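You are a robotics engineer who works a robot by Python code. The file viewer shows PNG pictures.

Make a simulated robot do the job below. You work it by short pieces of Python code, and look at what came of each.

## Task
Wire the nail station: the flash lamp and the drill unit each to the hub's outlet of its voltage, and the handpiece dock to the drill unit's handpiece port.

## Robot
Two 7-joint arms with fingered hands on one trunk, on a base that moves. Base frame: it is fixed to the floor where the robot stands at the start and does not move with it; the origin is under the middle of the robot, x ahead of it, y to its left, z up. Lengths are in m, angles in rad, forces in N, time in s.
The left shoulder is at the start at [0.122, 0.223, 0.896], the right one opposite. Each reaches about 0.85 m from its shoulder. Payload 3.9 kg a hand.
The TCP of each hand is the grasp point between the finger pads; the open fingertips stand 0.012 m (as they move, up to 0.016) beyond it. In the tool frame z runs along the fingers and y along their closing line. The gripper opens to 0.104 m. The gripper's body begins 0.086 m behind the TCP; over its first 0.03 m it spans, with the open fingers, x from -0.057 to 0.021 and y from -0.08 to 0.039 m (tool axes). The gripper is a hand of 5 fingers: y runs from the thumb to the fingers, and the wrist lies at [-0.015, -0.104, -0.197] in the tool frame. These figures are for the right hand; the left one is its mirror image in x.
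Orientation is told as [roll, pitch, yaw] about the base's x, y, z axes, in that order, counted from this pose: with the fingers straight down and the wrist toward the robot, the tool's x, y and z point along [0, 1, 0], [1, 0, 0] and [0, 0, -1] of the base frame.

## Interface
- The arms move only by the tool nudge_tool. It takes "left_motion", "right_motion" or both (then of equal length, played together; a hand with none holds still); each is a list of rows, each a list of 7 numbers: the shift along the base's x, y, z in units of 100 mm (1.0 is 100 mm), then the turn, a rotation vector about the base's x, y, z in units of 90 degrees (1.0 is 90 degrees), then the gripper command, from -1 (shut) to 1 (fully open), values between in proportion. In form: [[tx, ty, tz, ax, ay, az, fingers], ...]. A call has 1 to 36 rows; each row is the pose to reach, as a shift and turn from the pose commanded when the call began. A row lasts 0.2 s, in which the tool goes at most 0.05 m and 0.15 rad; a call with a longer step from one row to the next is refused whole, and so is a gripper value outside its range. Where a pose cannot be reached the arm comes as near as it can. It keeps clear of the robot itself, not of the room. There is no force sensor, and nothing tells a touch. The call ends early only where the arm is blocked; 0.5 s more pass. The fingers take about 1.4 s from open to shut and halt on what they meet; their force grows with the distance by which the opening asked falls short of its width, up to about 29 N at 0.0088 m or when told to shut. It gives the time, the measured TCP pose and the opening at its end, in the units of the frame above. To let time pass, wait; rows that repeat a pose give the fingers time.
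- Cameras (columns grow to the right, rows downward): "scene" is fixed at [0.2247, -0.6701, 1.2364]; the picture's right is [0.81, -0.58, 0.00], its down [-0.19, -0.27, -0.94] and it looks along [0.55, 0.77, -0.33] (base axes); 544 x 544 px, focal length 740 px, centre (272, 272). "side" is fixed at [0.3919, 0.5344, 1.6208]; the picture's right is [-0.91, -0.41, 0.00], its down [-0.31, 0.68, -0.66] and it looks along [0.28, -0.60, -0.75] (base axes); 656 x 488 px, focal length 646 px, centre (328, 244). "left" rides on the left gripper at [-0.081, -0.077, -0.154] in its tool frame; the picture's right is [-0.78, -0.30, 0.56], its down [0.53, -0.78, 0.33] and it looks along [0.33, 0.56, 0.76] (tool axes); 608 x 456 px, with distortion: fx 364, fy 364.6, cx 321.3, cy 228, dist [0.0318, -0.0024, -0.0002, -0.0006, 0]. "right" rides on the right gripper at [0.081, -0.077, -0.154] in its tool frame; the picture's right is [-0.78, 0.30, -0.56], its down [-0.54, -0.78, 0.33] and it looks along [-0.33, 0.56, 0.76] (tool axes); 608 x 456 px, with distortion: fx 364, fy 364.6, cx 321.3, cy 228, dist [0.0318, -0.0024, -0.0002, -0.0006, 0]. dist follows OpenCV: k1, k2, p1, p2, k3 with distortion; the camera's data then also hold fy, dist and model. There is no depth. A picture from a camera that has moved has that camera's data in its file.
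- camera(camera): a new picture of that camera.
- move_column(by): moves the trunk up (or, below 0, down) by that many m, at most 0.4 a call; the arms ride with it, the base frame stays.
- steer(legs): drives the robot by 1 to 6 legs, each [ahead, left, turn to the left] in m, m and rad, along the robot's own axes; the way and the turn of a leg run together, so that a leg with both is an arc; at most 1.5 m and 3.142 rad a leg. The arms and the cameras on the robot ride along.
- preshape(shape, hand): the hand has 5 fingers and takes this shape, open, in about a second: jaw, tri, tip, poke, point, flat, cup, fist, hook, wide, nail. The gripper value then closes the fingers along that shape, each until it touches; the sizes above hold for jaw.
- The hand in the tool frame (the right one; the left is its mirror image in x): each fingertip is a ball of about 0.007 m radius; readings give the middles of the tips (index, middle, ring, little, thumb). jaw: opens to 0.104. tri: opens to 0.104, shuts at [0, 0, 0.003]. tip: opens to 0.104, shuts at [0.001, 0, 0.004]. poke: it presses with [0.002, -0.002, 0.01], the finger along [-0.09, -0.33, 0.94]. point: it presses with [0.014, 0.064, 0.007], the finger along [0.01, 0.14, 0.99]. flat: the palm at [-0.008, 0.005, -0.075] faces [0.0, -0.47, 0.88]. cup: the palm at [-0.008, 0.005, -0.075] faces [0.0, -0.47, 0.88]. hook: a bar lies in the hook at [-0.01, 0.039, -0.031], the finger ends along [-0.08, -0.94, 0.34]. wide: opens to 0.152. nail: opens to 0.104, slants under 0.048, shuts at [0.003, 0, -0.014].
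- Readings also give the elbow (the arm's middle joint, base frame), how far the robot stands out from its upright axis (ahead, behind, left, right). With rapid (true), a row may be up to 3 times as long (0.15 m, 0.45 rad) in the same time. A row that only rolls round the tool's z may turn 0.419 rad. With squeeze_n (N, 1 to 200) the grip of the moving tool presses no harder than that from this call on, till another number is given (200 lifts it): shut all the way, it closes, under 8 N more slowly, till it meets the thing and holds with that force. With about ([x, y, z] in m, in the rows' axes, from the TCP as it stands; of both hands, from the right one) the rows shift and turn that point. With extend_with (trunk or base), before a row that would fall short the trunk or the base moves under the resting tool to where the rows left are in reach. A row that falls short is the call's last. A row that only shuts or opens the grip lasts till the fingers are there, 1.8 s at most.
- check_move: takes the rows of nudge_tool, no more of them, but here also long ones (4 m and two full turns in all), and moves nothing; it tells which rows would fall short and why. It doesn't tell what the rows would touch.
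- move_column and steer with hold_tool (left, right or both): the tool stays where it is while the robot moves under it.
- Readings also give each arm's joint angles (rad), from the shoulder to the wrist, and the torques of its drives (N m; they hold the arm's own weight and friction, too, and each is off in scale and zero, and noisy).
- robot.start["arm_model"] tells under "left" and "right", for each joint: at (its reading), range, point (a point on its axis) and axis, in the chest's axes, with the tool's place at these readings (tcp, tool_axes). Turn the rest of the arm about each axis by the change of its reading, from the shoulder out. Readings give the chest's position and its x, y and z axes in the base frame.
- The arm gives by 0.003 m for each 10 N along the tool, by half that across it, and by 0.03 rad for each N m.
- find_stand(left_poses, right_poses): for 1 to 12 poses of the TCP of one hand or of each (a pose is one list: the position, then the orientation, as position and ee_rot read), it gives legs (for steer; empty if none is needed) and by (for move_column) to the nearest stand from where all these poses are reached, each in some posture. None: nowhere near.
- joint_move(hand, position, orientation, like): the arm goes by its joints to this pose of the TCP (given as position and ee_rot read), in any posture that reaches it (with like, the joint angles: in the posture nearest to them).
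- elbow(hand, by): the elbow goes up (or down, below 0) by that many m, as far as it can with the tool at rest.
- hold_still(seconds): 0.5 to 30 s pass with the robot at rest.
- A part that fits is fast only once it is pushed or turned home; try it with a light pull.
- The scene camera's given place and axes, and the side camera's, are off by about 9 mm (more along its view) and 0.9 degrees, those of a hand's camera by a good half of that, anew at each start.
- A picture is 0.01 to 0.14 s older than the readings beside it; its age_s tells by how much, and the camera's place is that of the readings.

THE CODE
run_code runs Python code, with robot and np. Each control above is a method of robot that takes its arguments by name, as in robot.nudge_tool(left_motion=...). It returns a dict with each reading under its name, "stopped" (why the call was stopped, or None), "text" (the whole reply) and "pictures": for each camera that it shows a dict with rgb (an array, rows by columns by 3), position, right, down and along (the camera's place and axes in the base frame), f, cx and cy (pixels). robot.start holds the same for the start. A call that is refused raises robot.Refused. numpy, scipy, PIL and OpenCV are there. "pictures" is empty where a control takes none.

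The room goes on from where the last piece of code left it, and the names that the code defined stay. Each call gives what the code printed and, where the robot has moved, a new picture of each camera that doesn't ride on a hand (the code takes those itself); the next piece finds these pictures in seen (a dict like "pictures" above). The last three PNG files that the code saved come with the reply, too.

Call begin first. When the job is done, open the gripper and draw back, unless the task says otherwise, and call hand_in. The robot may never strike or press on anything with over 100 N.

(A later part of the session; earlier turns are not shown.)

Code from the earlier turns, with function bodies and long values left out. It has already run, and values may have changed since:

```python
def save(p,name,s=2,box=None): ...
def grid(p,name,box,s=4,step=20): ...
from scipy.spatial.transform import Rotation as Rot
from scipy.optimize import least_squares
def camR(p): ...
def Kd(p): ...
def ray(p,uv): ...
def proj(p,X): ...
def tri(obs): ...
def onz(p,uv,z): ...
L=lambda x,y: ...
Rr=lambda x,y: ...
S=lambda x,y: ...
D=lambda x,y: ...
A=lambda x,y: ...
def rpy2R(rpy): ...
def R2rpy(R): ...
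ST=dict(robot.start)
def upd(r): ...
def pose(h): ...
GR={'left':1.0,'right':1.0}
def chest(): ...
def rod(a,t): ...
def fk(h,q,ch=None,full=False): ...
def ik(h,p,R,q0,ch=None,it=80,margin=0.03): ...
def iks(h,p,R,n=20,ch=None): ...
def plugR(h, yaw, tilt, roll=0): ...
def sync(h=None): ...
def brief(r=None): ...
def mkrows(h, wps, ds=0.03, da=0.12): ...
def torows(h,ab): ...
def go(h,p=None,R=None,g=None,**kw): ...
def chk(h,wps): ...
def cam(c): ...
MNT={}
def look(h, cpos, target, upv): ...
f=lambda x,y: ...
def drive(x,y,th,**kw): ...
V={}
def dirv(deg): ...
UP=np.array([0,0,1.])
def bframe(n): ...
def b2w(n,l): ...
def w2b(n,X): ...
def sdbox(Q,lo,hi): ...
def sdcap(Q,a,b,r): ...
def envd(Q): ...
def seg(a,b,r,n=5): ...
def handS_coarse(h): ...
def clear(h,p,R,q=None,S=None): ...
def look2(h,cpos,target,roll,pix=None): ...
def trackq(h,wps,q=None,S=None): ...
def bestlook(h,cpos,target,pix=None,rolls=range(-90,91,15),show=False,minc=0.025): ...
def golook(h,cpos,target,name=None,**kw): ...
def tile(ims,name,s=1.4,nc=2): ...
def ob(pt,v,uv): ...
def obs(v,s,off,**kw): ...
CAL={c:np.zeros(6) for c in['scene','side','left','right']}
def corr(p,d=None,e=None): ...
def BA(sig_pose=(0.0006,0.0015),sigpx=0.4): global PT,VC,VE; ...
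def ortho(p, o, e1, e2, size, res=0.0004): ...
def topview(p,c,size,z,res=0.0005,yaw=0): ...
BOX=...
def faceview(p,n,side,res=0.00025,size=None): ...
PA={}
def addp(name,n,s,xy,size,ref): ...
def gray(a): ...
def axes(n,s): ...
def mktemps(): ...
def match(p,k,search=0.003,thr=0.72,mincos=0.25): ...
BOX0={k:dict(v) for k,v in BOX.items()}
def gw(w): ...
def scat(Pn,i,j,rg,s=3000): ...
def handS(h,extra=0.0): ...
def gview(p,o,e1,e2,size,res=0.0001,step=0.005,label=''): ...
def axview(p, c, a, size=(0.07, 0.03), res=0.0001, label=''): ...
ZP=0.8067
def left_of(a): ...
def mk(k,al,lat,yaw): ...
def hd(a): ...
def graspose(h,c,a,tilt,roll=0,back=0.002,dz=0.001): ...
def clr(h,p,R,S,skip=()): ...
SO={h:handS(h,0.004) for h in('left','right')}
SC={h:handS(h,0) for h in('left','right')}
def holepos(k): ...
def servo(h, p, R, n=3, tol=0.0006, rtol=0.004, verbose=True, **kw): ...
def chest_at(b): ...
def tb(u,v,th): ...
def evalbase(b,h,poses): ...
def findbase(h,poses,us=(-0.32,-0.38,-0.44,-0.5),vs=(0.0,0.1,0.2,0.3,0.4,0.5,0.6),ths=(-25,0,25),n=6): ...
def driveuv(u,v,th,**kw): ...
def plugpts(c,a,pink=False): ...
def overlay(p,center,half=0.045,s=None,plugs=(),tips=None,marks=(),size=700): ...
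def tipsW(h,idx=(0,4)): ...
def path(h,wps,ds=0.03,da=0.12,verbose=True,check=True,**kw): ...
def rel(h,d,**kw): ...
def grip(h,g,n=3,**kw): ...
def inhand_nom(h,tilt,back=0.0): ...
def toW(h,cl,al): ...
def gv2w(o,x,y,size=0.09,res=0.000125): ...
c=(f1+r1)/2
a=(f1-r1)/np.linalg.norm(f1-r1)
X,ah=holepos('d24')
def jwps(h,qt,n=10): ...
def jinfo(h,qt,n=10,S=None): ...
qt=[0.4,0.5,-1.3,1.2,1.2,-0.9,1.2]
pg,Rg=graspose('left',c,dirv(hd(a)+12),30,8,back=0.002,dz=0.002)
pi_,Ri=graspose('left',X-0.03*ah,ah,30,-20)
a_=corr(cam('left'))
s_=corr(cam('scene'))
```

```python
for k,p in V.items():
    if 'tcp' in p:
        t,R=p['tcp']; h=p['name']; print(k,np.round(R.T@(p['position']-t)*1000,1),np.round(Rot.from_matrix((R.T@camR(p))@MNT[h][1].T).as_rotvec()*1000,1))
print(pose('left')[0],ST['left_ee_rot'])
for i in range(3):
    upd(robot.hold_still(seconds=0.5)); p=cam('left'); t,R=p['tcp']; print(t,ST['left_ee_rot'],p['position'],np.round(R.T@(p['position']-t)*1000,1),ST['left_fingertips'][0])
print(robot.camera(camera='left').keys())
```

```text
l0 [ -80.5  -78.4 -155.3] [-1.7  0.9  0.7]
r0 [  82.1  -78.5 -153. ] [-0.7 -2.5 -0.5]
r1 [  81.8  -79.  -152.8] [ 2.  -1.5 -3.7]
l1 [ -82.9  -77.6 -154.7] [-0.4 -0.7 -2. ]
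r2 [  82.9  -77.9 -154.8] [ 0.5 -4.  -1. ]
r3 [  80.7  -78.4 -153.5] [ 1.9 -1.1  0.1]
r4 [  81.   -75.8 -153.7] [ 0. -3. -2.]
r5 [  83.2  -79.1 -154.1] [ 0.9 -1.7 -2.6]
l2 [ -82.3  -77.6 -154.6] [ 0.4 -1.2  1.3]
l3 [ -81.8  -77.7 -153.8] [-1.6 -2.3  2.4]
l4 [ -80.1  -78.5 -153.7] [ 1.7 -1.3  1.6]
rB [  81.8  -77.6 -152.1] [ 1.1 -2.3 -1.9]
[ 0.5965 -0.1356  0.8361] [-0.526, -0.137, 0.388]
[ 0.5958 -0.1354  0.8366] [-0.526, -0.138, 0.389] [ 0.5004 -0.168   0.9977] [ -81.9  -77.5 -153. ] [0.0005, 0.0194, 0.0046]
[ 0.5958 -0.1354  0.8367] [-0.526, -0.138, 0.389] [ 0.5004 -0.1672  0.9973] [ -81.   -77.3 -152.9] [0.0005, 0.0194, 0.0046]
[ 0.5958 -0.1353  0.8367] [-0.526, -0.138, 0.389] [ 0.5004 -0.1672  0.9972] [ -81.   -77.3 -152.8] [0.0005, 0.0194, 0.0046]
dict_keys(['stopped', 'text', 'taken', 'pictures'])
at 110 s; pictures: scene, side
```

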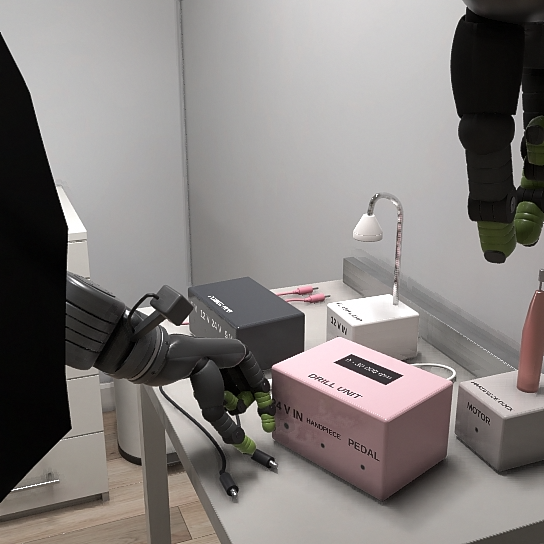

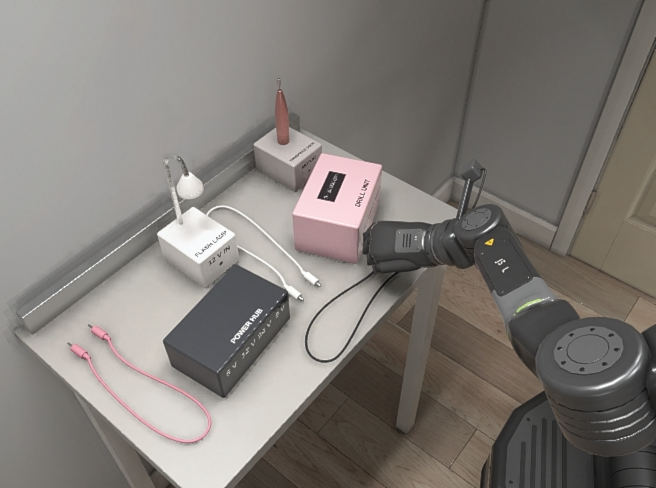

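```python
for h in('left','right'):
    L_=[p for p in V.values() if 'tcp' in p and p['name']==h]
    t=np.mean([p['tcp'][1].T@(p['position']-p['tcp'][0]) for p in L_],0); R=Rot.from_matrix([p['tcp'][1].T@camR(p) for p in L_]).mean().as_matrix()
    print(h,t); MNT[h]=(t,R)
tm=(MNT['left'][0]*[-1,1,1]+MNT['right'][0])/2; MNT['right']=(tm,MNT['right'][1]); MNT['left']=(tm*[-1,1,1],MNT['left'][1]); print(tm)
def mount(h): t,R=MNT[h]; return t+R@CAL[h][:3],R@Rot.from_rotvec(CAL[h][3:]).as_matrix()
def setpose(p,pos,R):
    q=dict(p); q['position']=np.array(pos); q['right'],q['down'],q['along']=R.T; return q
def matches(p,boxes=None,search=0.004,thr=0.75):
    out={}
    for k,a in PA.items():
        if boxes is None or a['n'] in boxes:
            m=match(p,k,search,thr)
            if m: out[k]=m[0]
    return out
def localize(p,boxes=None,verbose=True,sp=0.0007,sr=0.0018):
    M=matches(p,boxes)
    if not M:
        if verbose: print(p['name'],'no patches')
        return p
    X=np.array([b2w(PA[k]['n'],PA[k]['loc']) for k in M]); uv=np.array(list(M.values()))
    f=lambda x:np.r_[((proj(corr(p,x),X)-uv)/0.15).ravel(),x[:3]/sp,x[3:]/sr]
    s=least_squares(f,np.zeros(6),x_scale=0.001,loss='soft_l1',f_scale=2.0); q=corr(p,s.x); e=np.atleast_2d(proj(q,X)-uv)
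    if verbose: print(p['name'],'loc',np.round(s.x*1000,1),{k:round(float(np.linalg.norm(d)),2) for k,d in zip(M,e)})
    return q
def shot(c,loc=True,boxes=None,verbose=True):
    p=cam(c)
    if c in MNT:
        t,R=p['tcp']; pos=(p['position']+t+R@MNT[c][0])/2; Rc=Rot.from_matrix([camR(p),R@MNT[c][1]]).mean().as_matrix(); p=setpose(p,pos,Rc)
        p=corr(p)
        if loc: p=localize(p,boxes,verbose)
        mt,mR=mount(c); Rt=camR(p)@mR.T; p['tool']=(p['position']-Rt@mt,Rt)
        return p
    return corr(p)
def tipsV(p,idx=(0,4)): t,R=p['tool']; return t+p['tips'][list(idx)]@R.T
def trackbox(n,views,apply=False,search=0.006):
    b0=dict(BOX[n]); Ms=[matches(p,[n],search) for p in views]
    if sum(len(M) for M in Ms)<2: print(n,'too few patches'); return None
    def f(x):
        BOX[n]['c']=[b0['c'][0]+x[0],b0['c'][1]+x[1]]; BOX[n]['yaw']=b0['yaw']+x[2]*1000
        return np.concatenate([(proj(p,b2w(n,PA[k]['loc']))-uv)/0.15 for p,M in zip(views,Ms) for k,uv in M.items()]+[x/np.array([0.01,0.01,0.005])])
    s=least_squares(f,np.zeros(3),x_scale=0.001,loss='soft_l1',f_scale=2); r=f(s.x)
    print(n,'moved by mm,mm,deg',np.round(s.x*1000,2),'n',[len(M) for M in Ms],'rms px',round(0.15*float(np.sqrt((r[:-3]**2).mean())),2),'from start',np.round((np.array(BOX[n]['c'])-BOX0[n]['c'])*1000,1),round(BOX[n]['yaw']-BOX0[n]['yaw'],1))
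    if not apply: BOX[n].update(b0)
    return s.x
a_=shot('left'); s_=shot('scene'); print(a_['tool'][0],pose('left')[0])
for n in BOX: trackbox(n,[s_])
tile([overlay(q,c+[0,0,0.01],plugs=[(c,a)],tips=tipsV(a_)) for q in(a_,s_)],'a.png',1)
```

```text
left [-0.0815 -0.078  -0.1544]
right [ 0.0819 -0.078  -0.1534]
[ 0.0817 -0.078  -0.1539]
left loc [-1.5 -0.2  0.7  2.6 -0.3  0.8] {'h24': 0.12, 'h9': 0.04, 'hH': 0.08, 'dV': 0.12, 'dH': 0.1, 'dP': 0.02, 'dSL': 0.09, 'dSR': 0.2, 'dD': 0.09, 'dU': 0.05, 'l12': 0.16, 'lIN': 0.06, 'lF': 0.02, 'lL': 0.11, 'kD': 0.05, 'hub24': 0.15, 'hub9': 0.04, 'd24': 0.39, 'dhp': 0.07, 'dped': 0.08, 'lamp': 0.09}
[ 0.5968 -0.1332  0.836 ] [ 0.5958 -0.1353  0.8367]
hub moved by mm,mm,deg [-0.03 -0.09  0.23] n [4] rms px 0.06 from start [-0.  -0.1] 0.2
drill moved by mm,mm,deg [ 0.01  0.03 -0.01] n [10] rms px 0.04 from start [0. 0.] -0.0
lamp moved by mm,mm,deg [ 0.06 -0.01 -0.09] n [3] rms px 0.06 from start [ 0.1 -0. ] -0.1
dock moved by mm,mm,deg [-0.02 -0.01  0.13] n [4] rms px 0.03 from start [-0. -0.] 0.1
at 110 s; pictures: a.png
```

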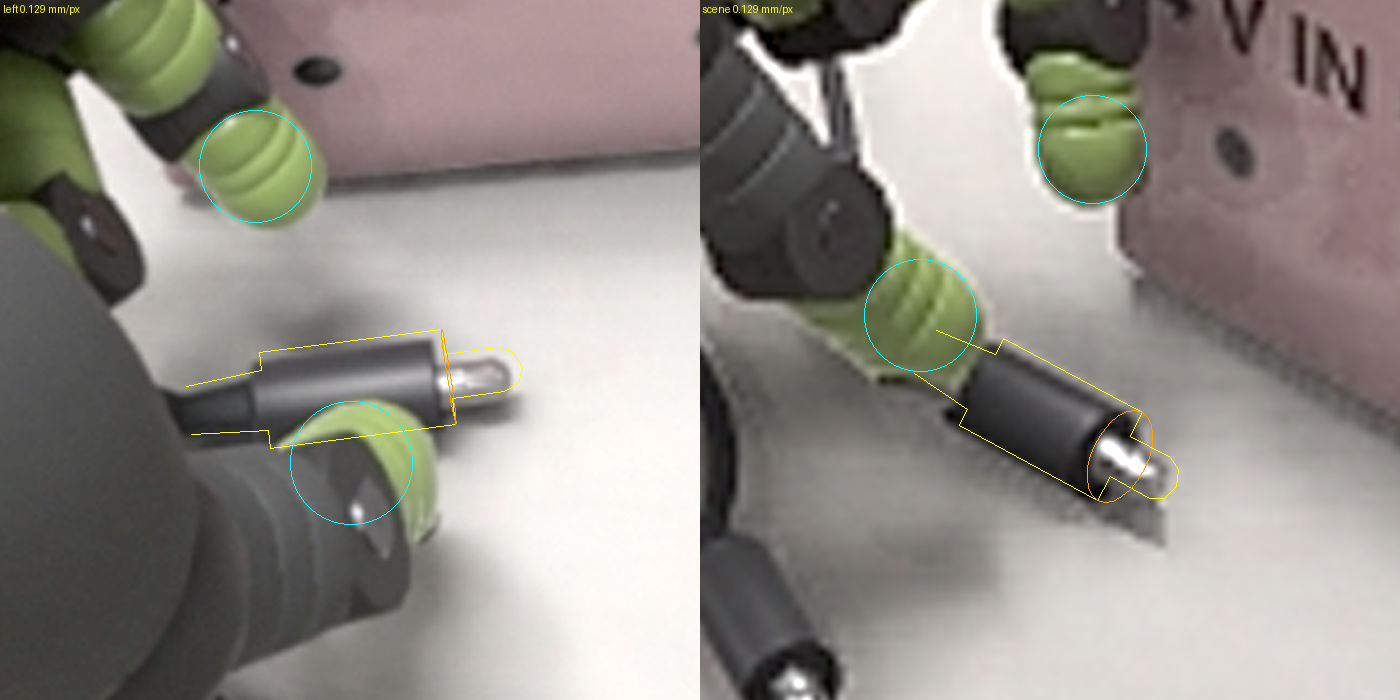

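```python
c=c-0.0013*a-0.001*left_of(a)
pg,Rg=graspose('left',c,dirv(hd(a)+12),30,8,back=0.002,dz=0.002)
off=np.array([-0.0008,-0.0012,0.0])
go('left',pg+off,Rg,ds=0.005); print(pg,tipsW('left'))
grip('left',-1,squeeze_n=20); print(ST['left_fingertips'],tipsW('left'))
rel('left',[-0.008,0,0.025],ds=0.006)
a_=shot('left'); s_=shot('scene')
cl,al=inhand_nom('left',30,0.002); t,R=a_['tool']; cw,aw=t+R@cl,R@al
tile([overlay(q,cw,plugs=[(cw,aw)],tips=tipsV(a_)) for q in(a_,s_)],'a.png',1)
```

```text
left at [ 0.5978 -0.1369  0.8148] err mm [ 0.5 -1.2  3.5] rot [-0.003  0.001 -0.003] w 0.0214 q [ 1.1   0.3  -1.77  1.41  0.1  -0.83  2.2 ]
[ 0.5981 -0.1345  0.8113] [[ 0.6168 -0.1311  0.8133]
 [ 0.5814 -0.1466  0.8097]]
left at [ 0.5991 -0.1359  0.8135] err mm [ 1.8 -0.2  2.2] rot [-0.003  0.001 -0.003] w 0.0049 q [ 1.09  0.3  -1.77  1.41  0.09 -0.83  2.2 ]
[[-0.0021, 0.0068, 0.004], [0.0078, -0.0048, -0.0503], [0.0254, -0.0073, -0.0577], [0.0368, -0.0072, -0.064], [-0.0016, -0.0132, 0.0028]] [[ 0.6071 -0.1368  0.8121]
 [ 0.5883 -0.1433  0.8101]]
left at [ 0.5908 -0.136   0.8359] err mm [ 1.5 -0.3 -0.4] rot [-0.001  0.    -0.002] w 0.0 q [ 1.12  0.33 -1.76  1.5   0.13 -0.89  2.17]
left loc [-1.7  0.9  1.1  1.2  0.2 -0.7] {'h24': 0.09, 'h9': 0.06, 'hH': 0.07, 'dV': 0.03, 'dH': 0.1, 'dP': 0.0, 'dSL': 0.14, 'dSR': 0.17, 'dD': 0.07, 'dU': 0.07, 'l12': 0.07, 'lIN': 0.13, 'lF': 0.12, 'lL': 0.12, 'kD': 0.04, 'hub12': 0.07, 'hub24': 0.21, 'hub9': 0.07, 'd24': 0.39, 'dhp': 0.1, 'dped': 0.07, 'lamp': 0.06}
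at 115 s; pictures: scene, side, a.png
```

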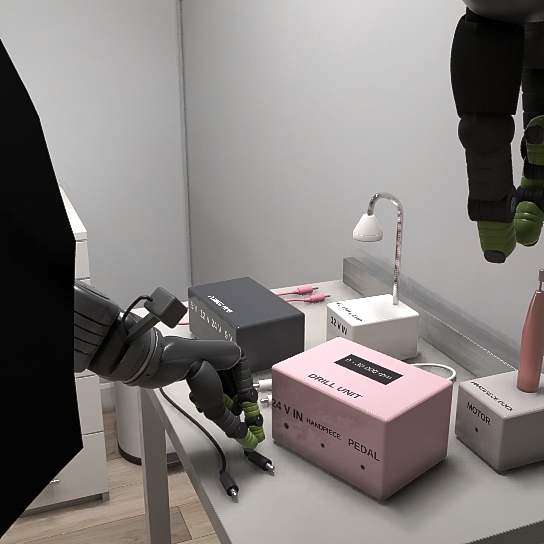

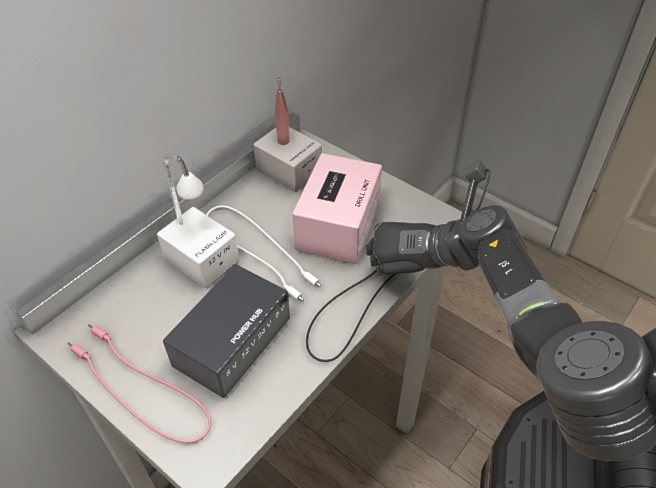

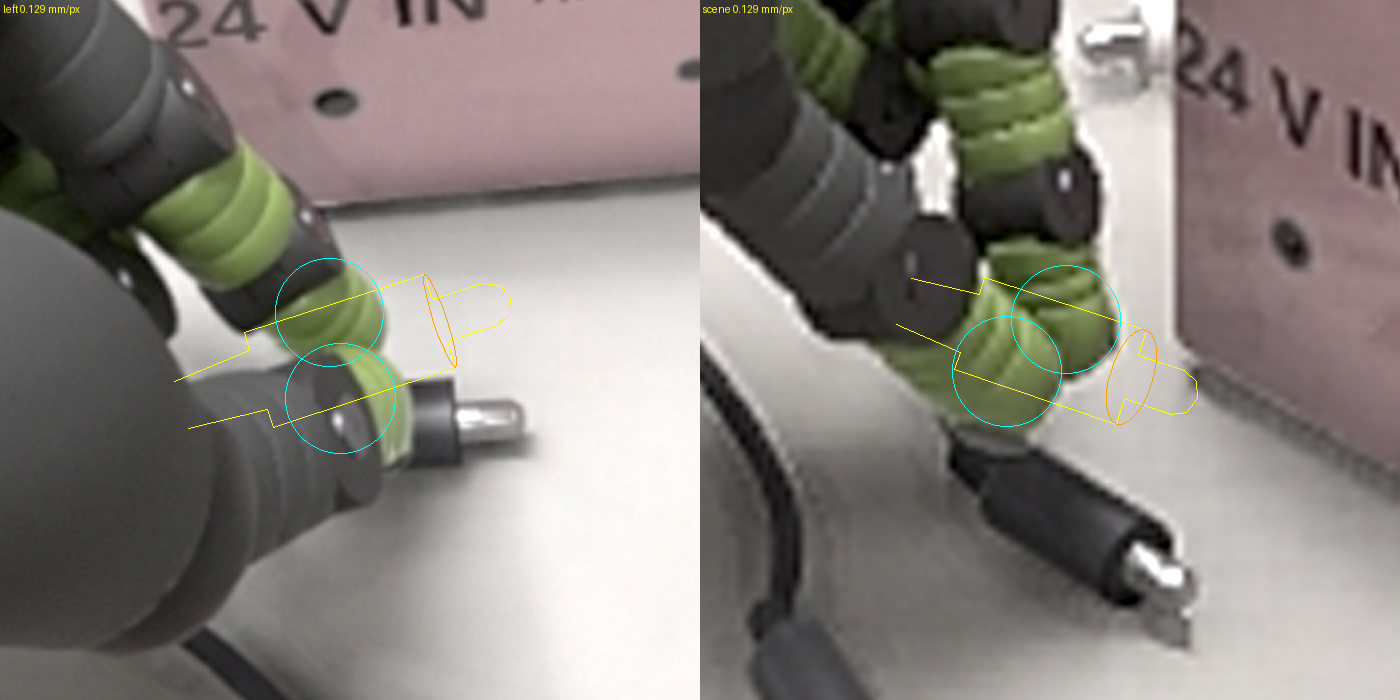

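```python
rel('left',[-0.04,0,0.10])
Rv=plugR('left',-125,0,0)
go('left',(0.53,-0.20,0.97),Rv)
r=upd(robot.preshape(shape='nail',hand='left')); GR['left']=1.0
ims=[]
for w in(0.048,0.032,0.022,0.012,0.0):
    grip('left',gw(w),n=4,verbose=False); upd(robot.hold_still(seconds=0.5)); t=np.array(ST['left_fingertips']); print(w,ST['left_grip_width'],t[0],t[4])
    s_=shot('scene'); ims.append(overlay(s_,pose('left')[0]+[0,0,0.015],tips=tipsW('left'),half=0.05,size=500))
tile(ims,'a.png',1,3)
```

```text
left at [ 0.5497 -0.1348  0.9361] err mm [ 0.4  0.9 -0.2] rot [-0.001  0.001  0.   ] w 0.0 q [ 1.28  0.44 -1.72  1.87  0.29 -1.13  2.13]
left at [ 0.5314 -0.202   0.9678] err mm [ 1.4 -2.  -2.2] rot [-0.002  0.002  0.001] w 0.0 q [ 1.74  0.19 -1.98  1.64  1.16 -0.7   0.94]
0.048 0.0485 [-0.0006  0.0312 -0.0137] [-0.0008 -0.0321 -0.0138]
0.032 0.0324 [-0.002   0.0229 -0.0145] [-0.0023 -0.024  -0.015 ]
0.022 0.0217 [-0.0017  0.0184 -0.0127] [-0.002  -0.0189 -0.0144]
0.012 0.0116 [-0.0027  0.013  -0.0141] [-0.003  -0.0139 -0.0151]
0.0 0.0 [-0.0057  0.0034 -0.0142] [-0.0041 -0.0071 -0.0149]
at 132 s; pictures: scene, side, a.png
```

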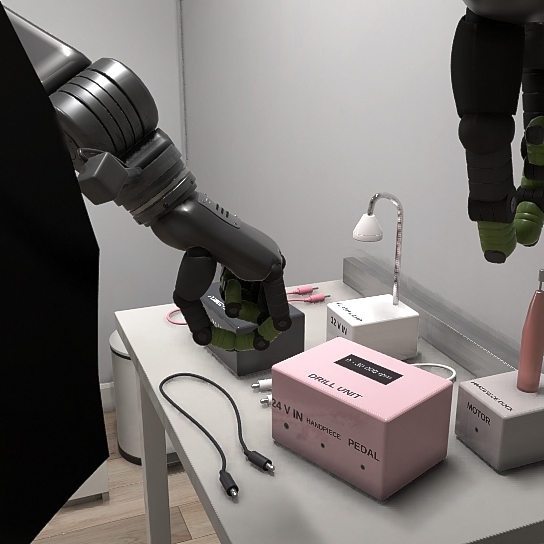

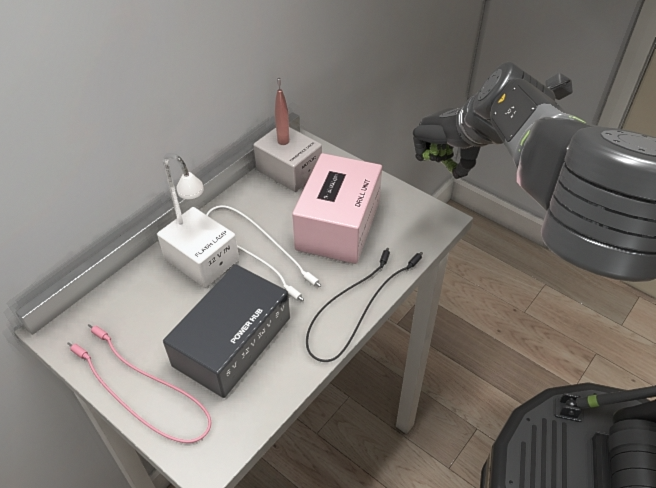

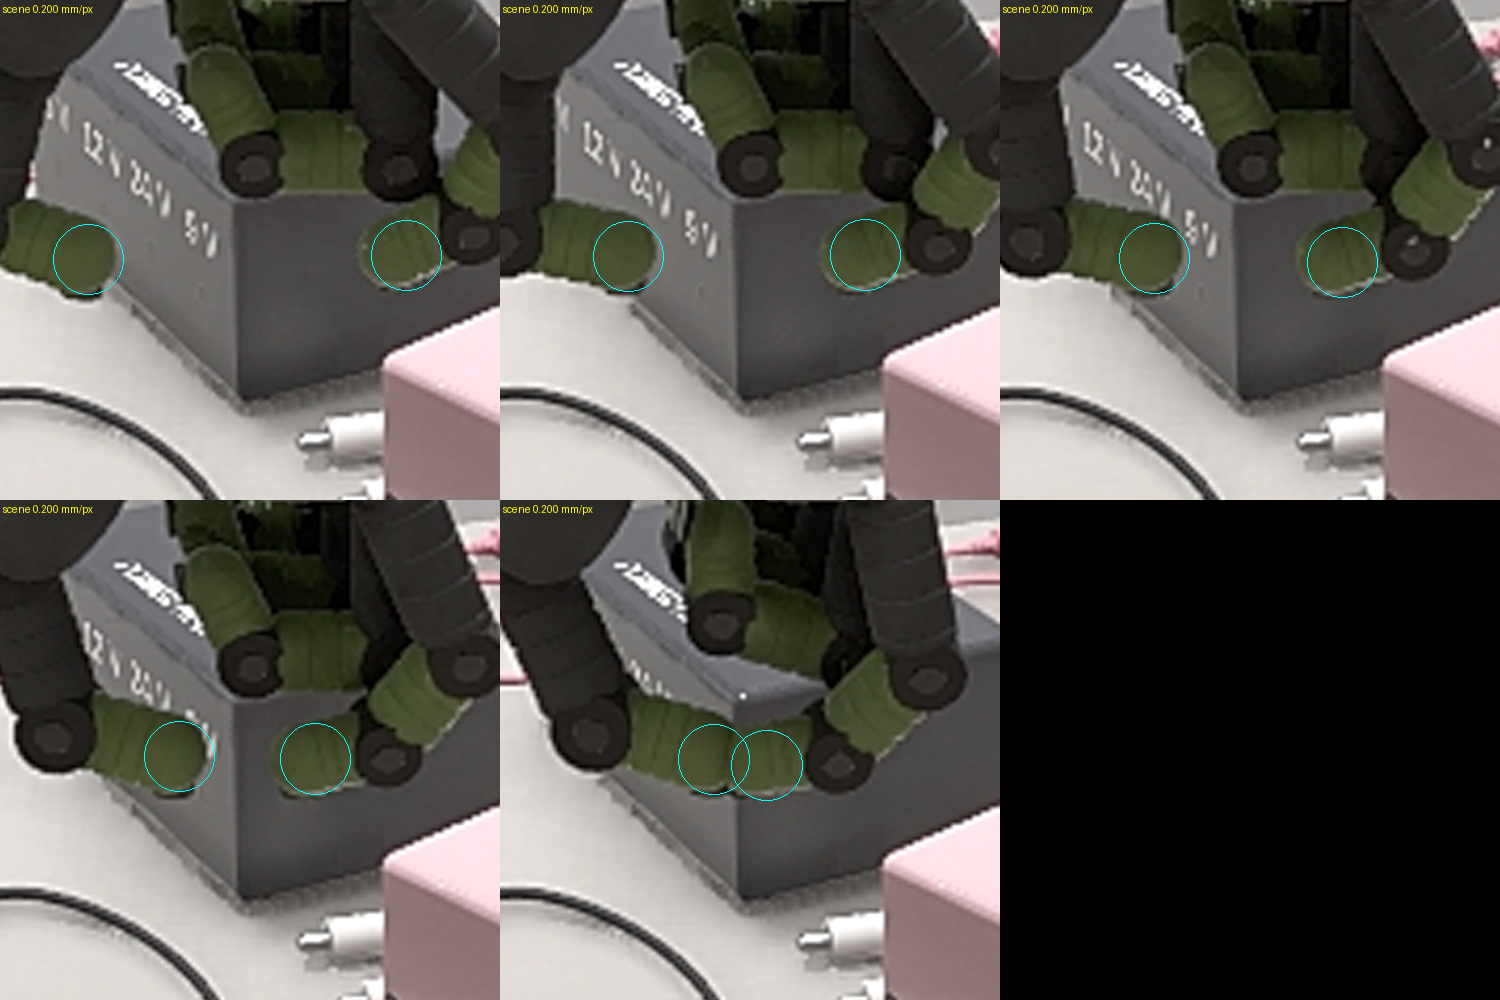

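```python
r=upd(robot.preshape(shape='tip',hand='left')); GR['left']=1.0
go('left',(0.56,-0.13,0.90),plugR('left',-80,25,0),gw(0.024))
a_=shot('left',verbose=False); s_=shot('scene')
cq=np.array([0.585,-0.14,ZP])
tile([gview(q,cq,dirv(-90),dirv(180),(0.09,0.09),0.000125) for q in(a_,s_)],'a.png',1)
```

```text
left at [ 0.5613 -0.1299  0.8984] err mm [ 1.3  0.1 -1.6] rot [-0.005 -0.002 -0.004] w 0.0212 q [ 1.36  0.44 -1.81  1.67  0.6  -0.81  1.83]
at 135 s; pictures: scene, side, a.png
```

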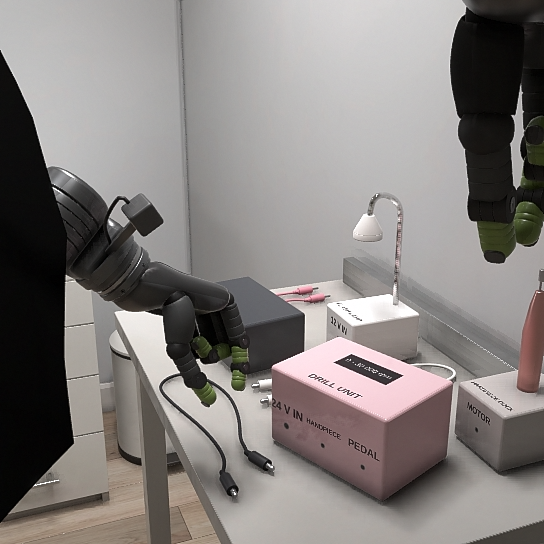

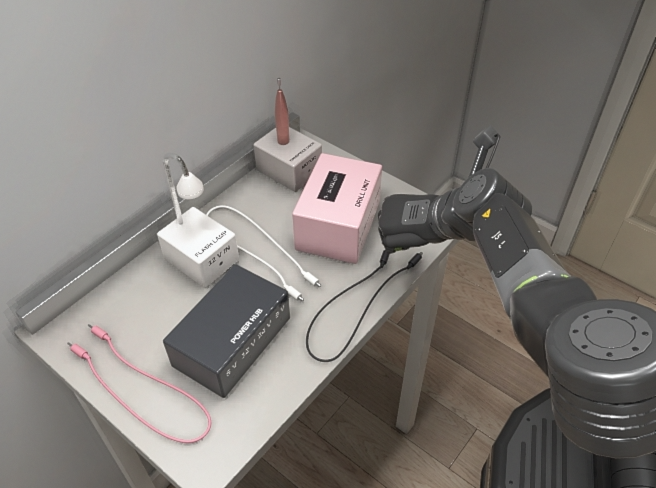

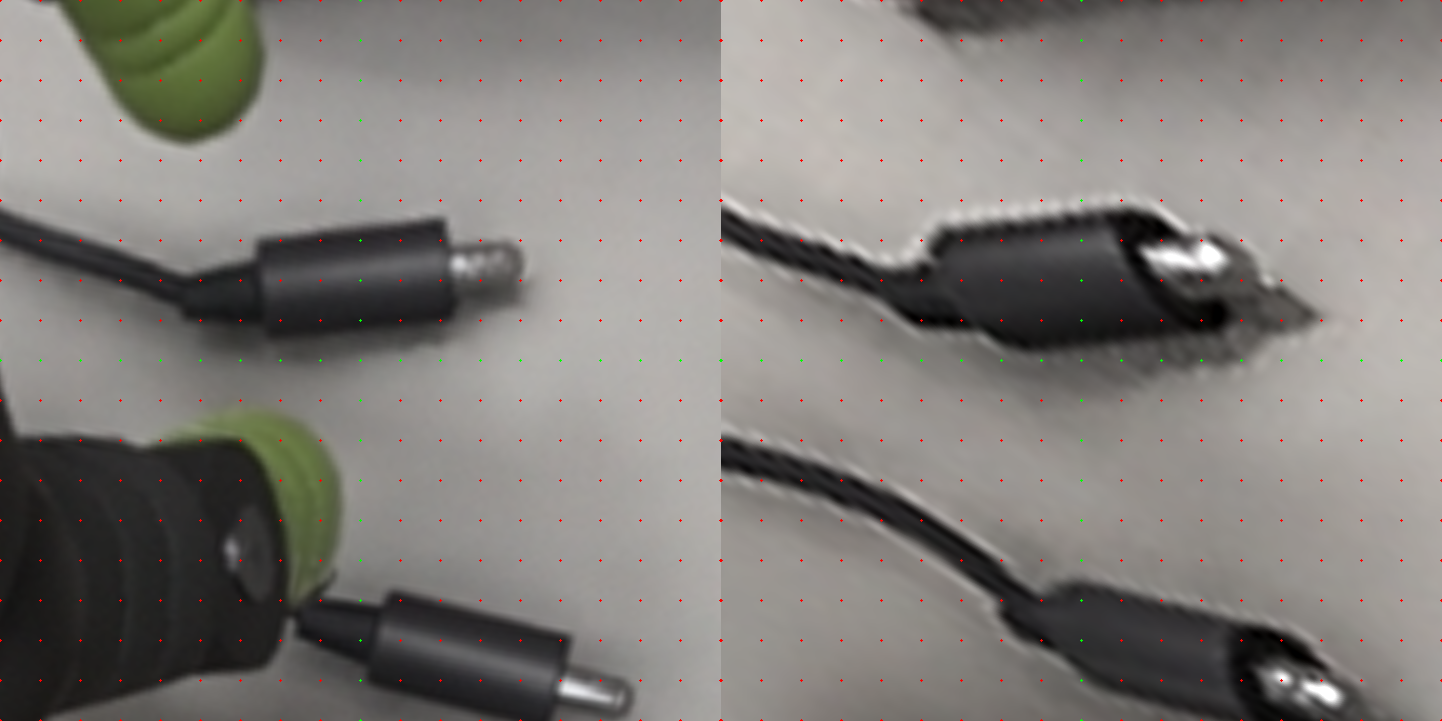

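```python
def plug_from(o,f,r):
    f1=gv2w(o,*f); r1=gv2w(o,*r); a=(f1-r1)/np.linalg.norm(f1-r1); return (f1+r1)/2,a
c,a=plug_from(cq,(450,268),(262,289)); print(c,hd(a))
pg,Rg=graspose('left',c,dirv(hd(a)+5),28,6,back=0.001,dz=0.003)
print(clr('left',pg,Rg,SO['left'],('table',)))
path('left',[(pg+[-0.003,0,0.025],Rg,None)],ds=0.02)
go('left',pg+[-0.001,0,0],Rg,ds=0.005)
grip('left',-1,squeeze_n=5); print(tipsW('left'))
rel('left',[-0.014,-0.003,0.001],ds=0.003)
grip('left',gw(0.024))
rel('left',[0,0,0.03],ds=0.01)
a_=shot('left',verbose=False); s_=shot('scene')
tile([gview(q,cq,dirv(-90),dirv(180),(0.09,0.09),0.000125) for q in(a_,s_)],'a.png',1)
```

```text
[ 0.5952 -0.1395  0.8067] -83.62636063412253
drill 2 hub 117
left at [ 0.5932 -0.1373  0.8366] err mm [ 1.8 -0.1 -0.7] rot [0.    0.003 0.002] w 0.0225 q [ 1.17  0.36 -1.77  1.46  0.29 -0.69  1.94]
left at [ 0.5931 -0.1383  0.8148] err mm [-0.3 -1.1  2.5] rot [-0.003  0.005  0.   ] w 0.0225 q [ 1.12  0.33 -1.76  1.39  0.25 -0.65  1.95]
left at [ 0.5934 -0.1369  0.8126] err mm [-0.   0.3  0.3] rot [-0.004  0.002 -0.001] w 0.0049 q [ 1.12  0.33 -1.76  1.39  0.25 -0.65  1.95]
[[ 0.6024 -0.1384  0.8108]
 [ 0.5824 -0.1423  0.8084]]
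left at [ 0.5812 -0.139   0.8141] err mm [1.8 1.2 0.8] rot [-0.003  0.002  0.001] w 0.0045 q [ 1.11  0.35 -1.76  1.44  0.21 -0.69  1.98]
left at [ 0.5808 -0.1398  0.8144] err mm [1.4 0.4 1.1] rot [-0.002  0.003  0.002] w 0.0296 q [ 1.11  0.35 -1.76  1.44  0.22 -0.68  1.98]
left at [ 0.5811 -0.1406  0.8428] err mm [ 1.7 -0.4 -0.5] rot [-0.002  0.003  0.002] w 0.0243 q [ 1.16  0.38 -1.75  1.52  0.28 -0.74  1.94]
at 145 s; pictures: scene, side, a.png
```

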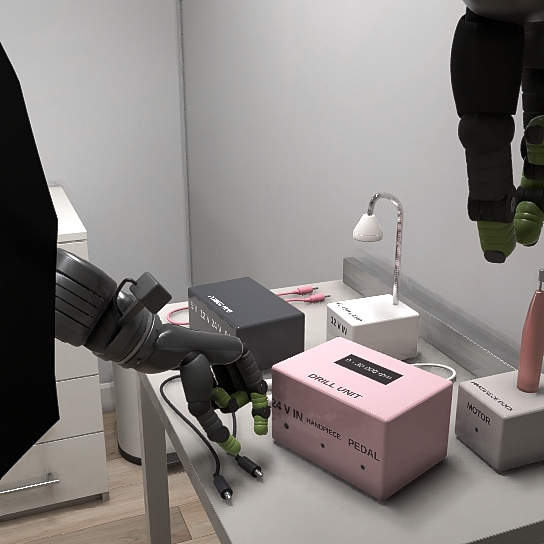

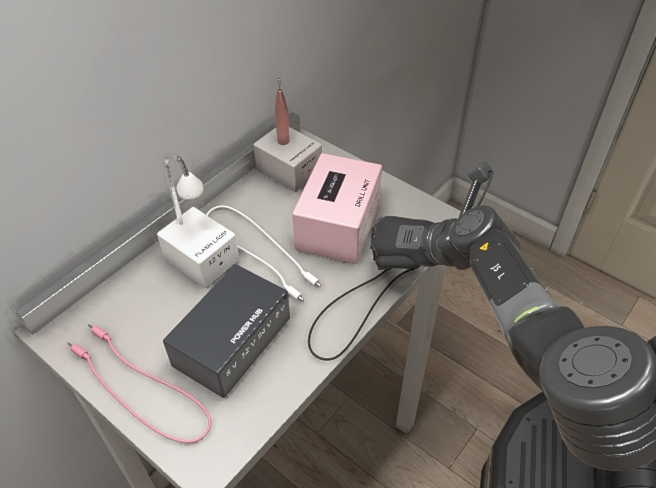

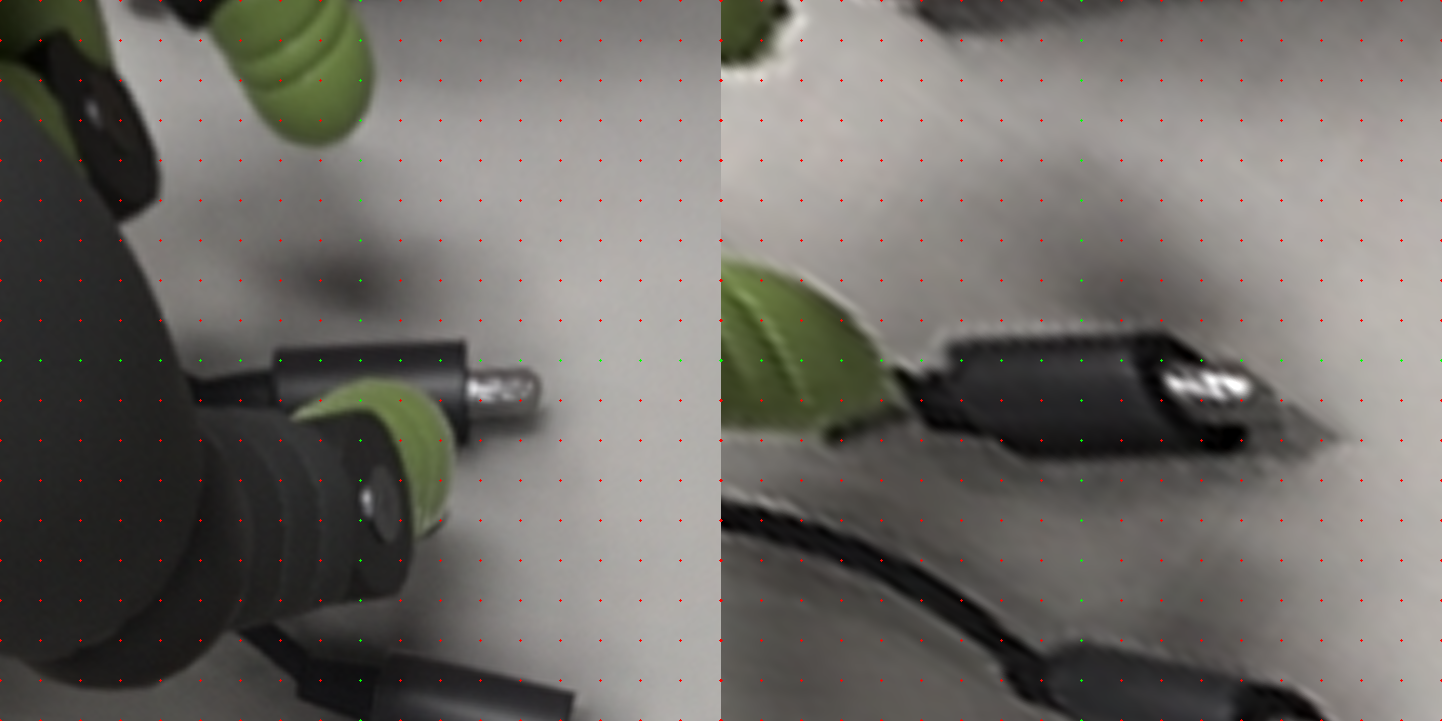

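```python
c,a=plug_from(cq,(467,392),(276,400)); print(c,hd(a))
pg,Rg=graspose('left',c,dirv(hd(a)+2),28,-2,back=0.002,dz=0.0)
print(clr('left',pg,Rg,SO['left'],('table',)))
path('left',[(pg+[-0.002,0,0.02],Rg,None)],ds=0.02)
go('left',pg+[-0.0005,0,-0.0015],Rg,ds=0.004); print(tipsW('left'))
grip('left',-1,squeeze_n=8); print(tipsW('left'))
rel('left',[-0.002,0,0.024],ds=0.006)
for i in range(3):
    upd(robot.hold_still(seconds=2)); print(ST['left_grip_width'],ST['left_fingertips'][0],ST['left_fingertips'][4])
    if i==0: a0=shot('left',verbose=False); s0=shot('scene')
a_=shot('left',verbose=False); s_=shot('scene')
cl,al=inhand_nom('left',28,0.002); t,R=a_['tool']; cw,aw=t+R@cl,R@al
tile([overlay(q,cw,plugs=[(cw,aw)],tips=tipsV(a_),half=0.035,size=600) for q in(a0,s0,a_,s_)],'a.png',1)
```

```text
[ 0.5805 -0.1414  0.8067] -87.6015786659075
drill 10 hub 116
left at [ 0.5798 -0.1374  0.8291] err mm [ 1.5  0.6 -0.2] rot [-0.002  0.001 -0.001] w 0.0248 q [ 1.29  0.34 -1.91  1.4   0.65 -0.5   1.74]
left at [ 0.5826 -0.1361  0.8127] err mm [2.8 1.9 4.9] rot [-0.004 -0.005 -0.001] w 0.0249 q [ 1.25  0.32 -1.91  1.34  0.63 -0.47  1.73]
[[ 0.601  -0.1374  0.8087]
 [ 0.5622 -0.1396  0.8107]]
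left at [ 0.5831 -0.1372  0.8137] err mm [3.3 0.8 5.9] rot [-0.005 -0.01  -0.001] w 0.0015 q [ 1.25  0.32 -1.9   1.34  0.62 -0.48  1.74]
[[ 0.5944 -0.1394  0.8093]
 [ 0.5715 -0.1401  0.8104]]
left at [ 0.58   -0.1379  0.832 ] err mm [2.2 0.1 0.2] rot [-0.002 -0.004 -0.002] w 0.0064 q [ 1.29  0.35 -1.89  1.41  0.66 -0.52  1.72]
0.0064 [-0.001, 0.0094, 0.0041] [0.0001, -0.0128, 0.0028]
0.0064 [-0.001, 0.0094, 0.0041] [0.0001, -0.0128, 0.0028]
0.0064 [-0.001, 0.0094, 0.0041] [-0.001, -0.0127, 0.0031]
at 156 s; pictures: scene, side, a.png
```

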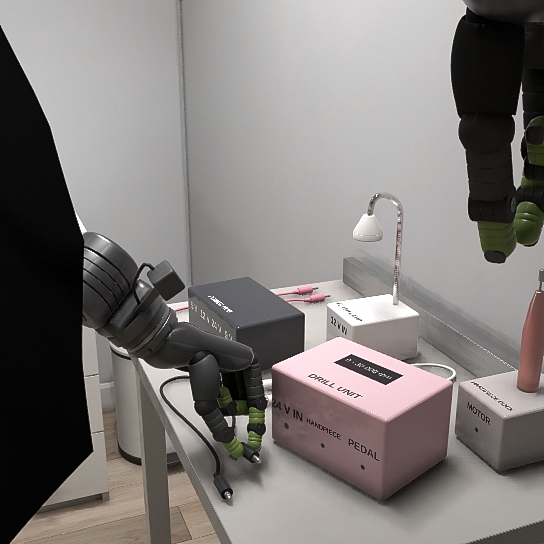

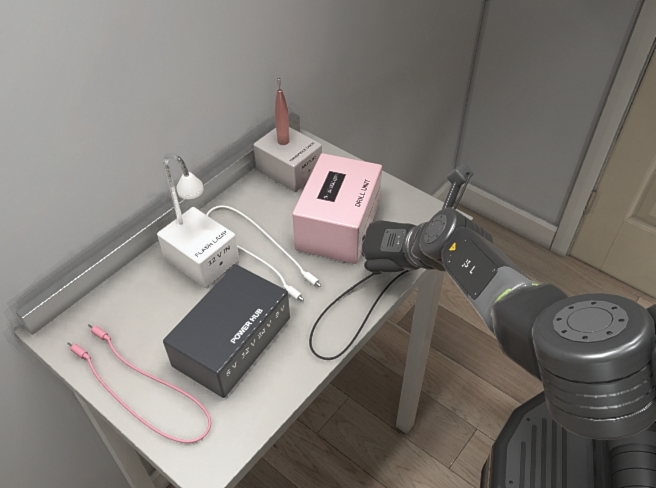

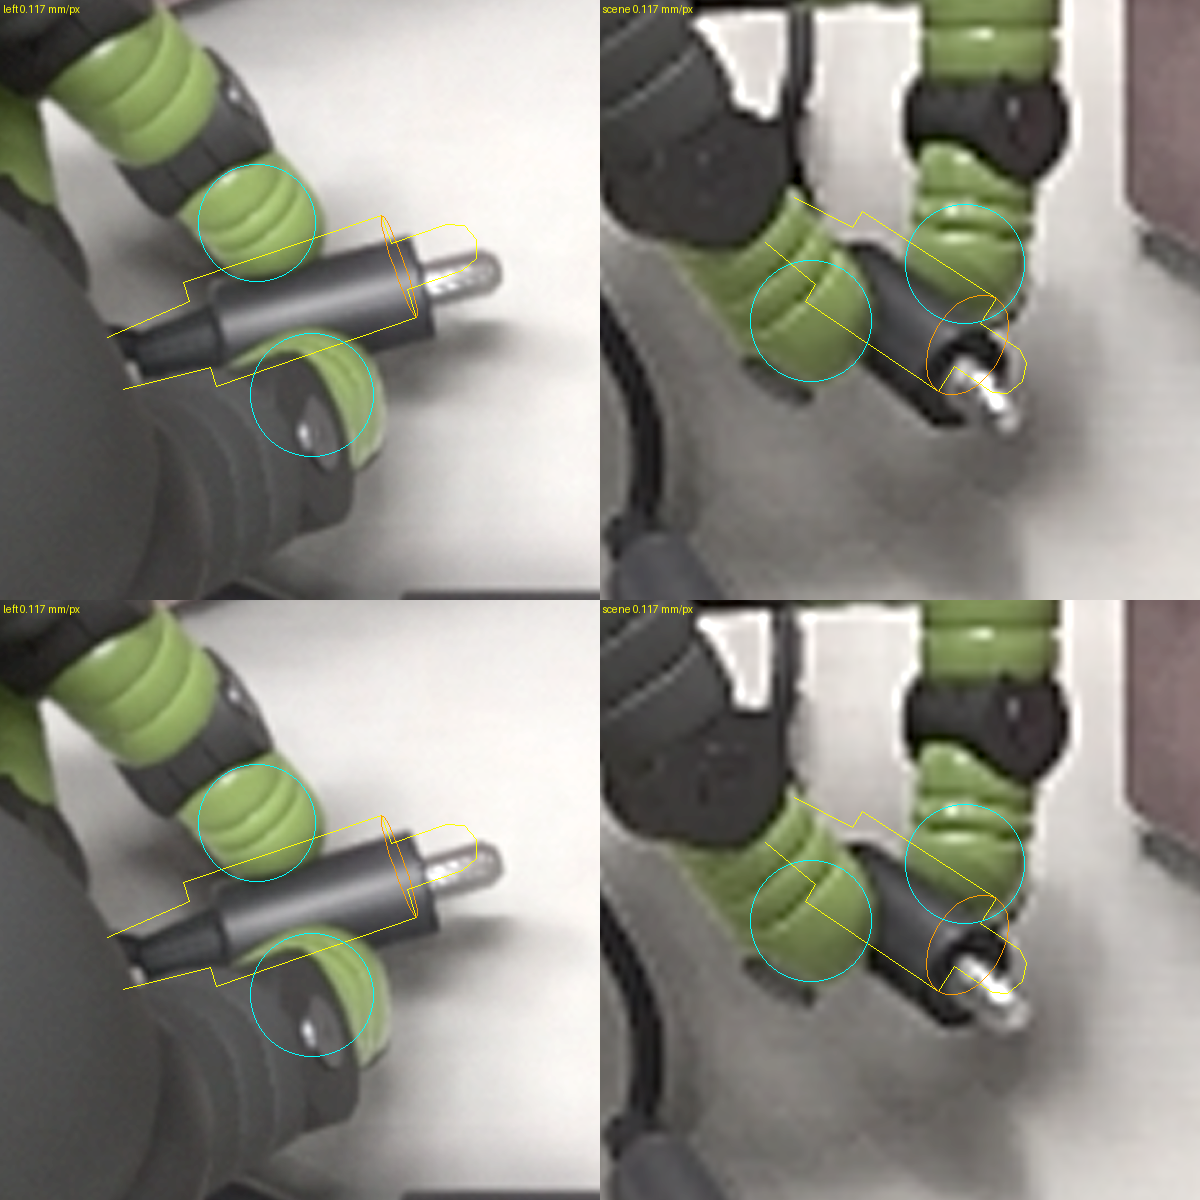

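```python
def ovpix(p,center,xy,half,size):
    uv=proj(p,center); dist=np.linalg.norm(center-p['position']); s=size/(2*half*p['f']/dist)
    return uv+(np.array(xy,float)-size/2)/s
def fitplug(obsl,c0,a0,pink=False,prior=(0.003,0.12)):
    # obsl: list of (picture, uv, x along the plug from the body's centre)
    e1=np.cross(UP,a0); e1/=np.linalg.norm(e1); e2=np.cross(a0,e1)
    def un(x): a=a0+x[3]*e1+x[4]*e2; return c0+x[:3],a/np.linalg.norm(a)
    def f(x):
        c,a=un(x); return np.concatenate([(proj(p,c+s*a)-uv)*np.linalg.norm(c-p['position'])/p['f']/sg for p,uv,s,sg in obsl]+[x[:3]/prior[0],x[3:]/prior[1]])
    s=least_squares(f,np.zeros(5),x_scale=[0.001]*3+[0.05]*2); print('fit res',np.round(s.fun,1)); return un(s.x)
O=lambda p,xy,s,sg=0.0003:(p,ovpix(p,cw,xy,0.035,600),s,sg)
cf,af=fitplug([O(a_,(504,266),0.0215),O(a_,(428,280),0.012),O(a_,(222,338),-0.012),O(s_,(427,422),0.0215,0.001),O(s_,(365,372),0.012,0.0008)],cw,aw)
t,R=a_['tool']; IH={'left':(R.T@(cf-t),R.T@af)}; print(IH,cl,al,'pitch',np.degrees(np.arcsin(af[2])),hd(af))
PIN={'left':0.0215,'right':0.0215}
def align_pose(h,tip,a,roll):
    # tool pose that puts the pin's tip at tip with the plug along a
    cl,al=IH[h]; tilt=np.degrees(np.arcsin(al[2])); R=plugR(h,hd(a),tilt,roll)
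    v=R@al; ax=np.cross(v,a); s=np.linalg.norm(ax)
    if s>1e-9: R=rod(ax/s,np.arctan2(s,v@a))@R
    return tip-R@(cl+PIN[h]*al),R
X,ah=holepos('d24')
pp,Rp=align_pose('left',X-0.015*ah,ah,-20)
wps=[(pp+[-0.015,0,0.012],Rp,None),(pp,Rp,None)]
print(trackq('left',wps,S=SC['left']))
path('left',wps,ds=0.01,da=0.1)
def look_plug(h,views,half=0.035,size=600,marks=(),pink=False,name='a.png',nc=2):
    t,R=views[0]['tool']; cw,aw=t+R@IH[h][0],R@IH[h][1]; global OC; OC=(cw+0.008*aw,half,size)
    tile([overlay(q,OC[0],plugs=[(cw,aw,pink)],half=half,size=size,marks=marks) for q in views],name,1,nc)
    return cw,aw
a_=shot('left'); s_=shot('scene'); cw,aw=look_plug('left',[a_,s_],marks=[X])
save(a_,'b.png',1.5)
```

```text
fit res [ 0.2 -1.2 -0.8  1.3  0.6 -0.5 -1.2 -0.3 -0.   0.4 -0.6 -0.8 -0.2 -0.4 -0.7]
{'left': (array([-0.0046, -0.0035,  0.0063]), array([-0.8372, -0.0397,  0.5454]))} [-0.0028 -0.0016  0.0045] [-0.8829  0.      0.4695] pitch -4.916397488157059 -88.09034685745662
(array([ 0.9343, -0.0549, -1.3272,  1.1405,  0.3187, -1.6417,  2.9515]), np.float64(1.6054022120226453e-05), (0.01645106173988553, 'table'), np.float64(0.050499309699155503))
left at [ 0.592  -0.1347  0.831 ] err mm [ 1.7  0.  -0.6] rot [ 0.006 -0.005  0.002] w 0.0052 q [ 0.95 -0.05 -1.35  1.15  0.33 -1.64  2.97]
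left loc [-1.6 -1.   1.3  0.9 -1.4 -0.1] {'dD': 0.02}
at 160 s; pictures: scene, side, a.png, b.png
```

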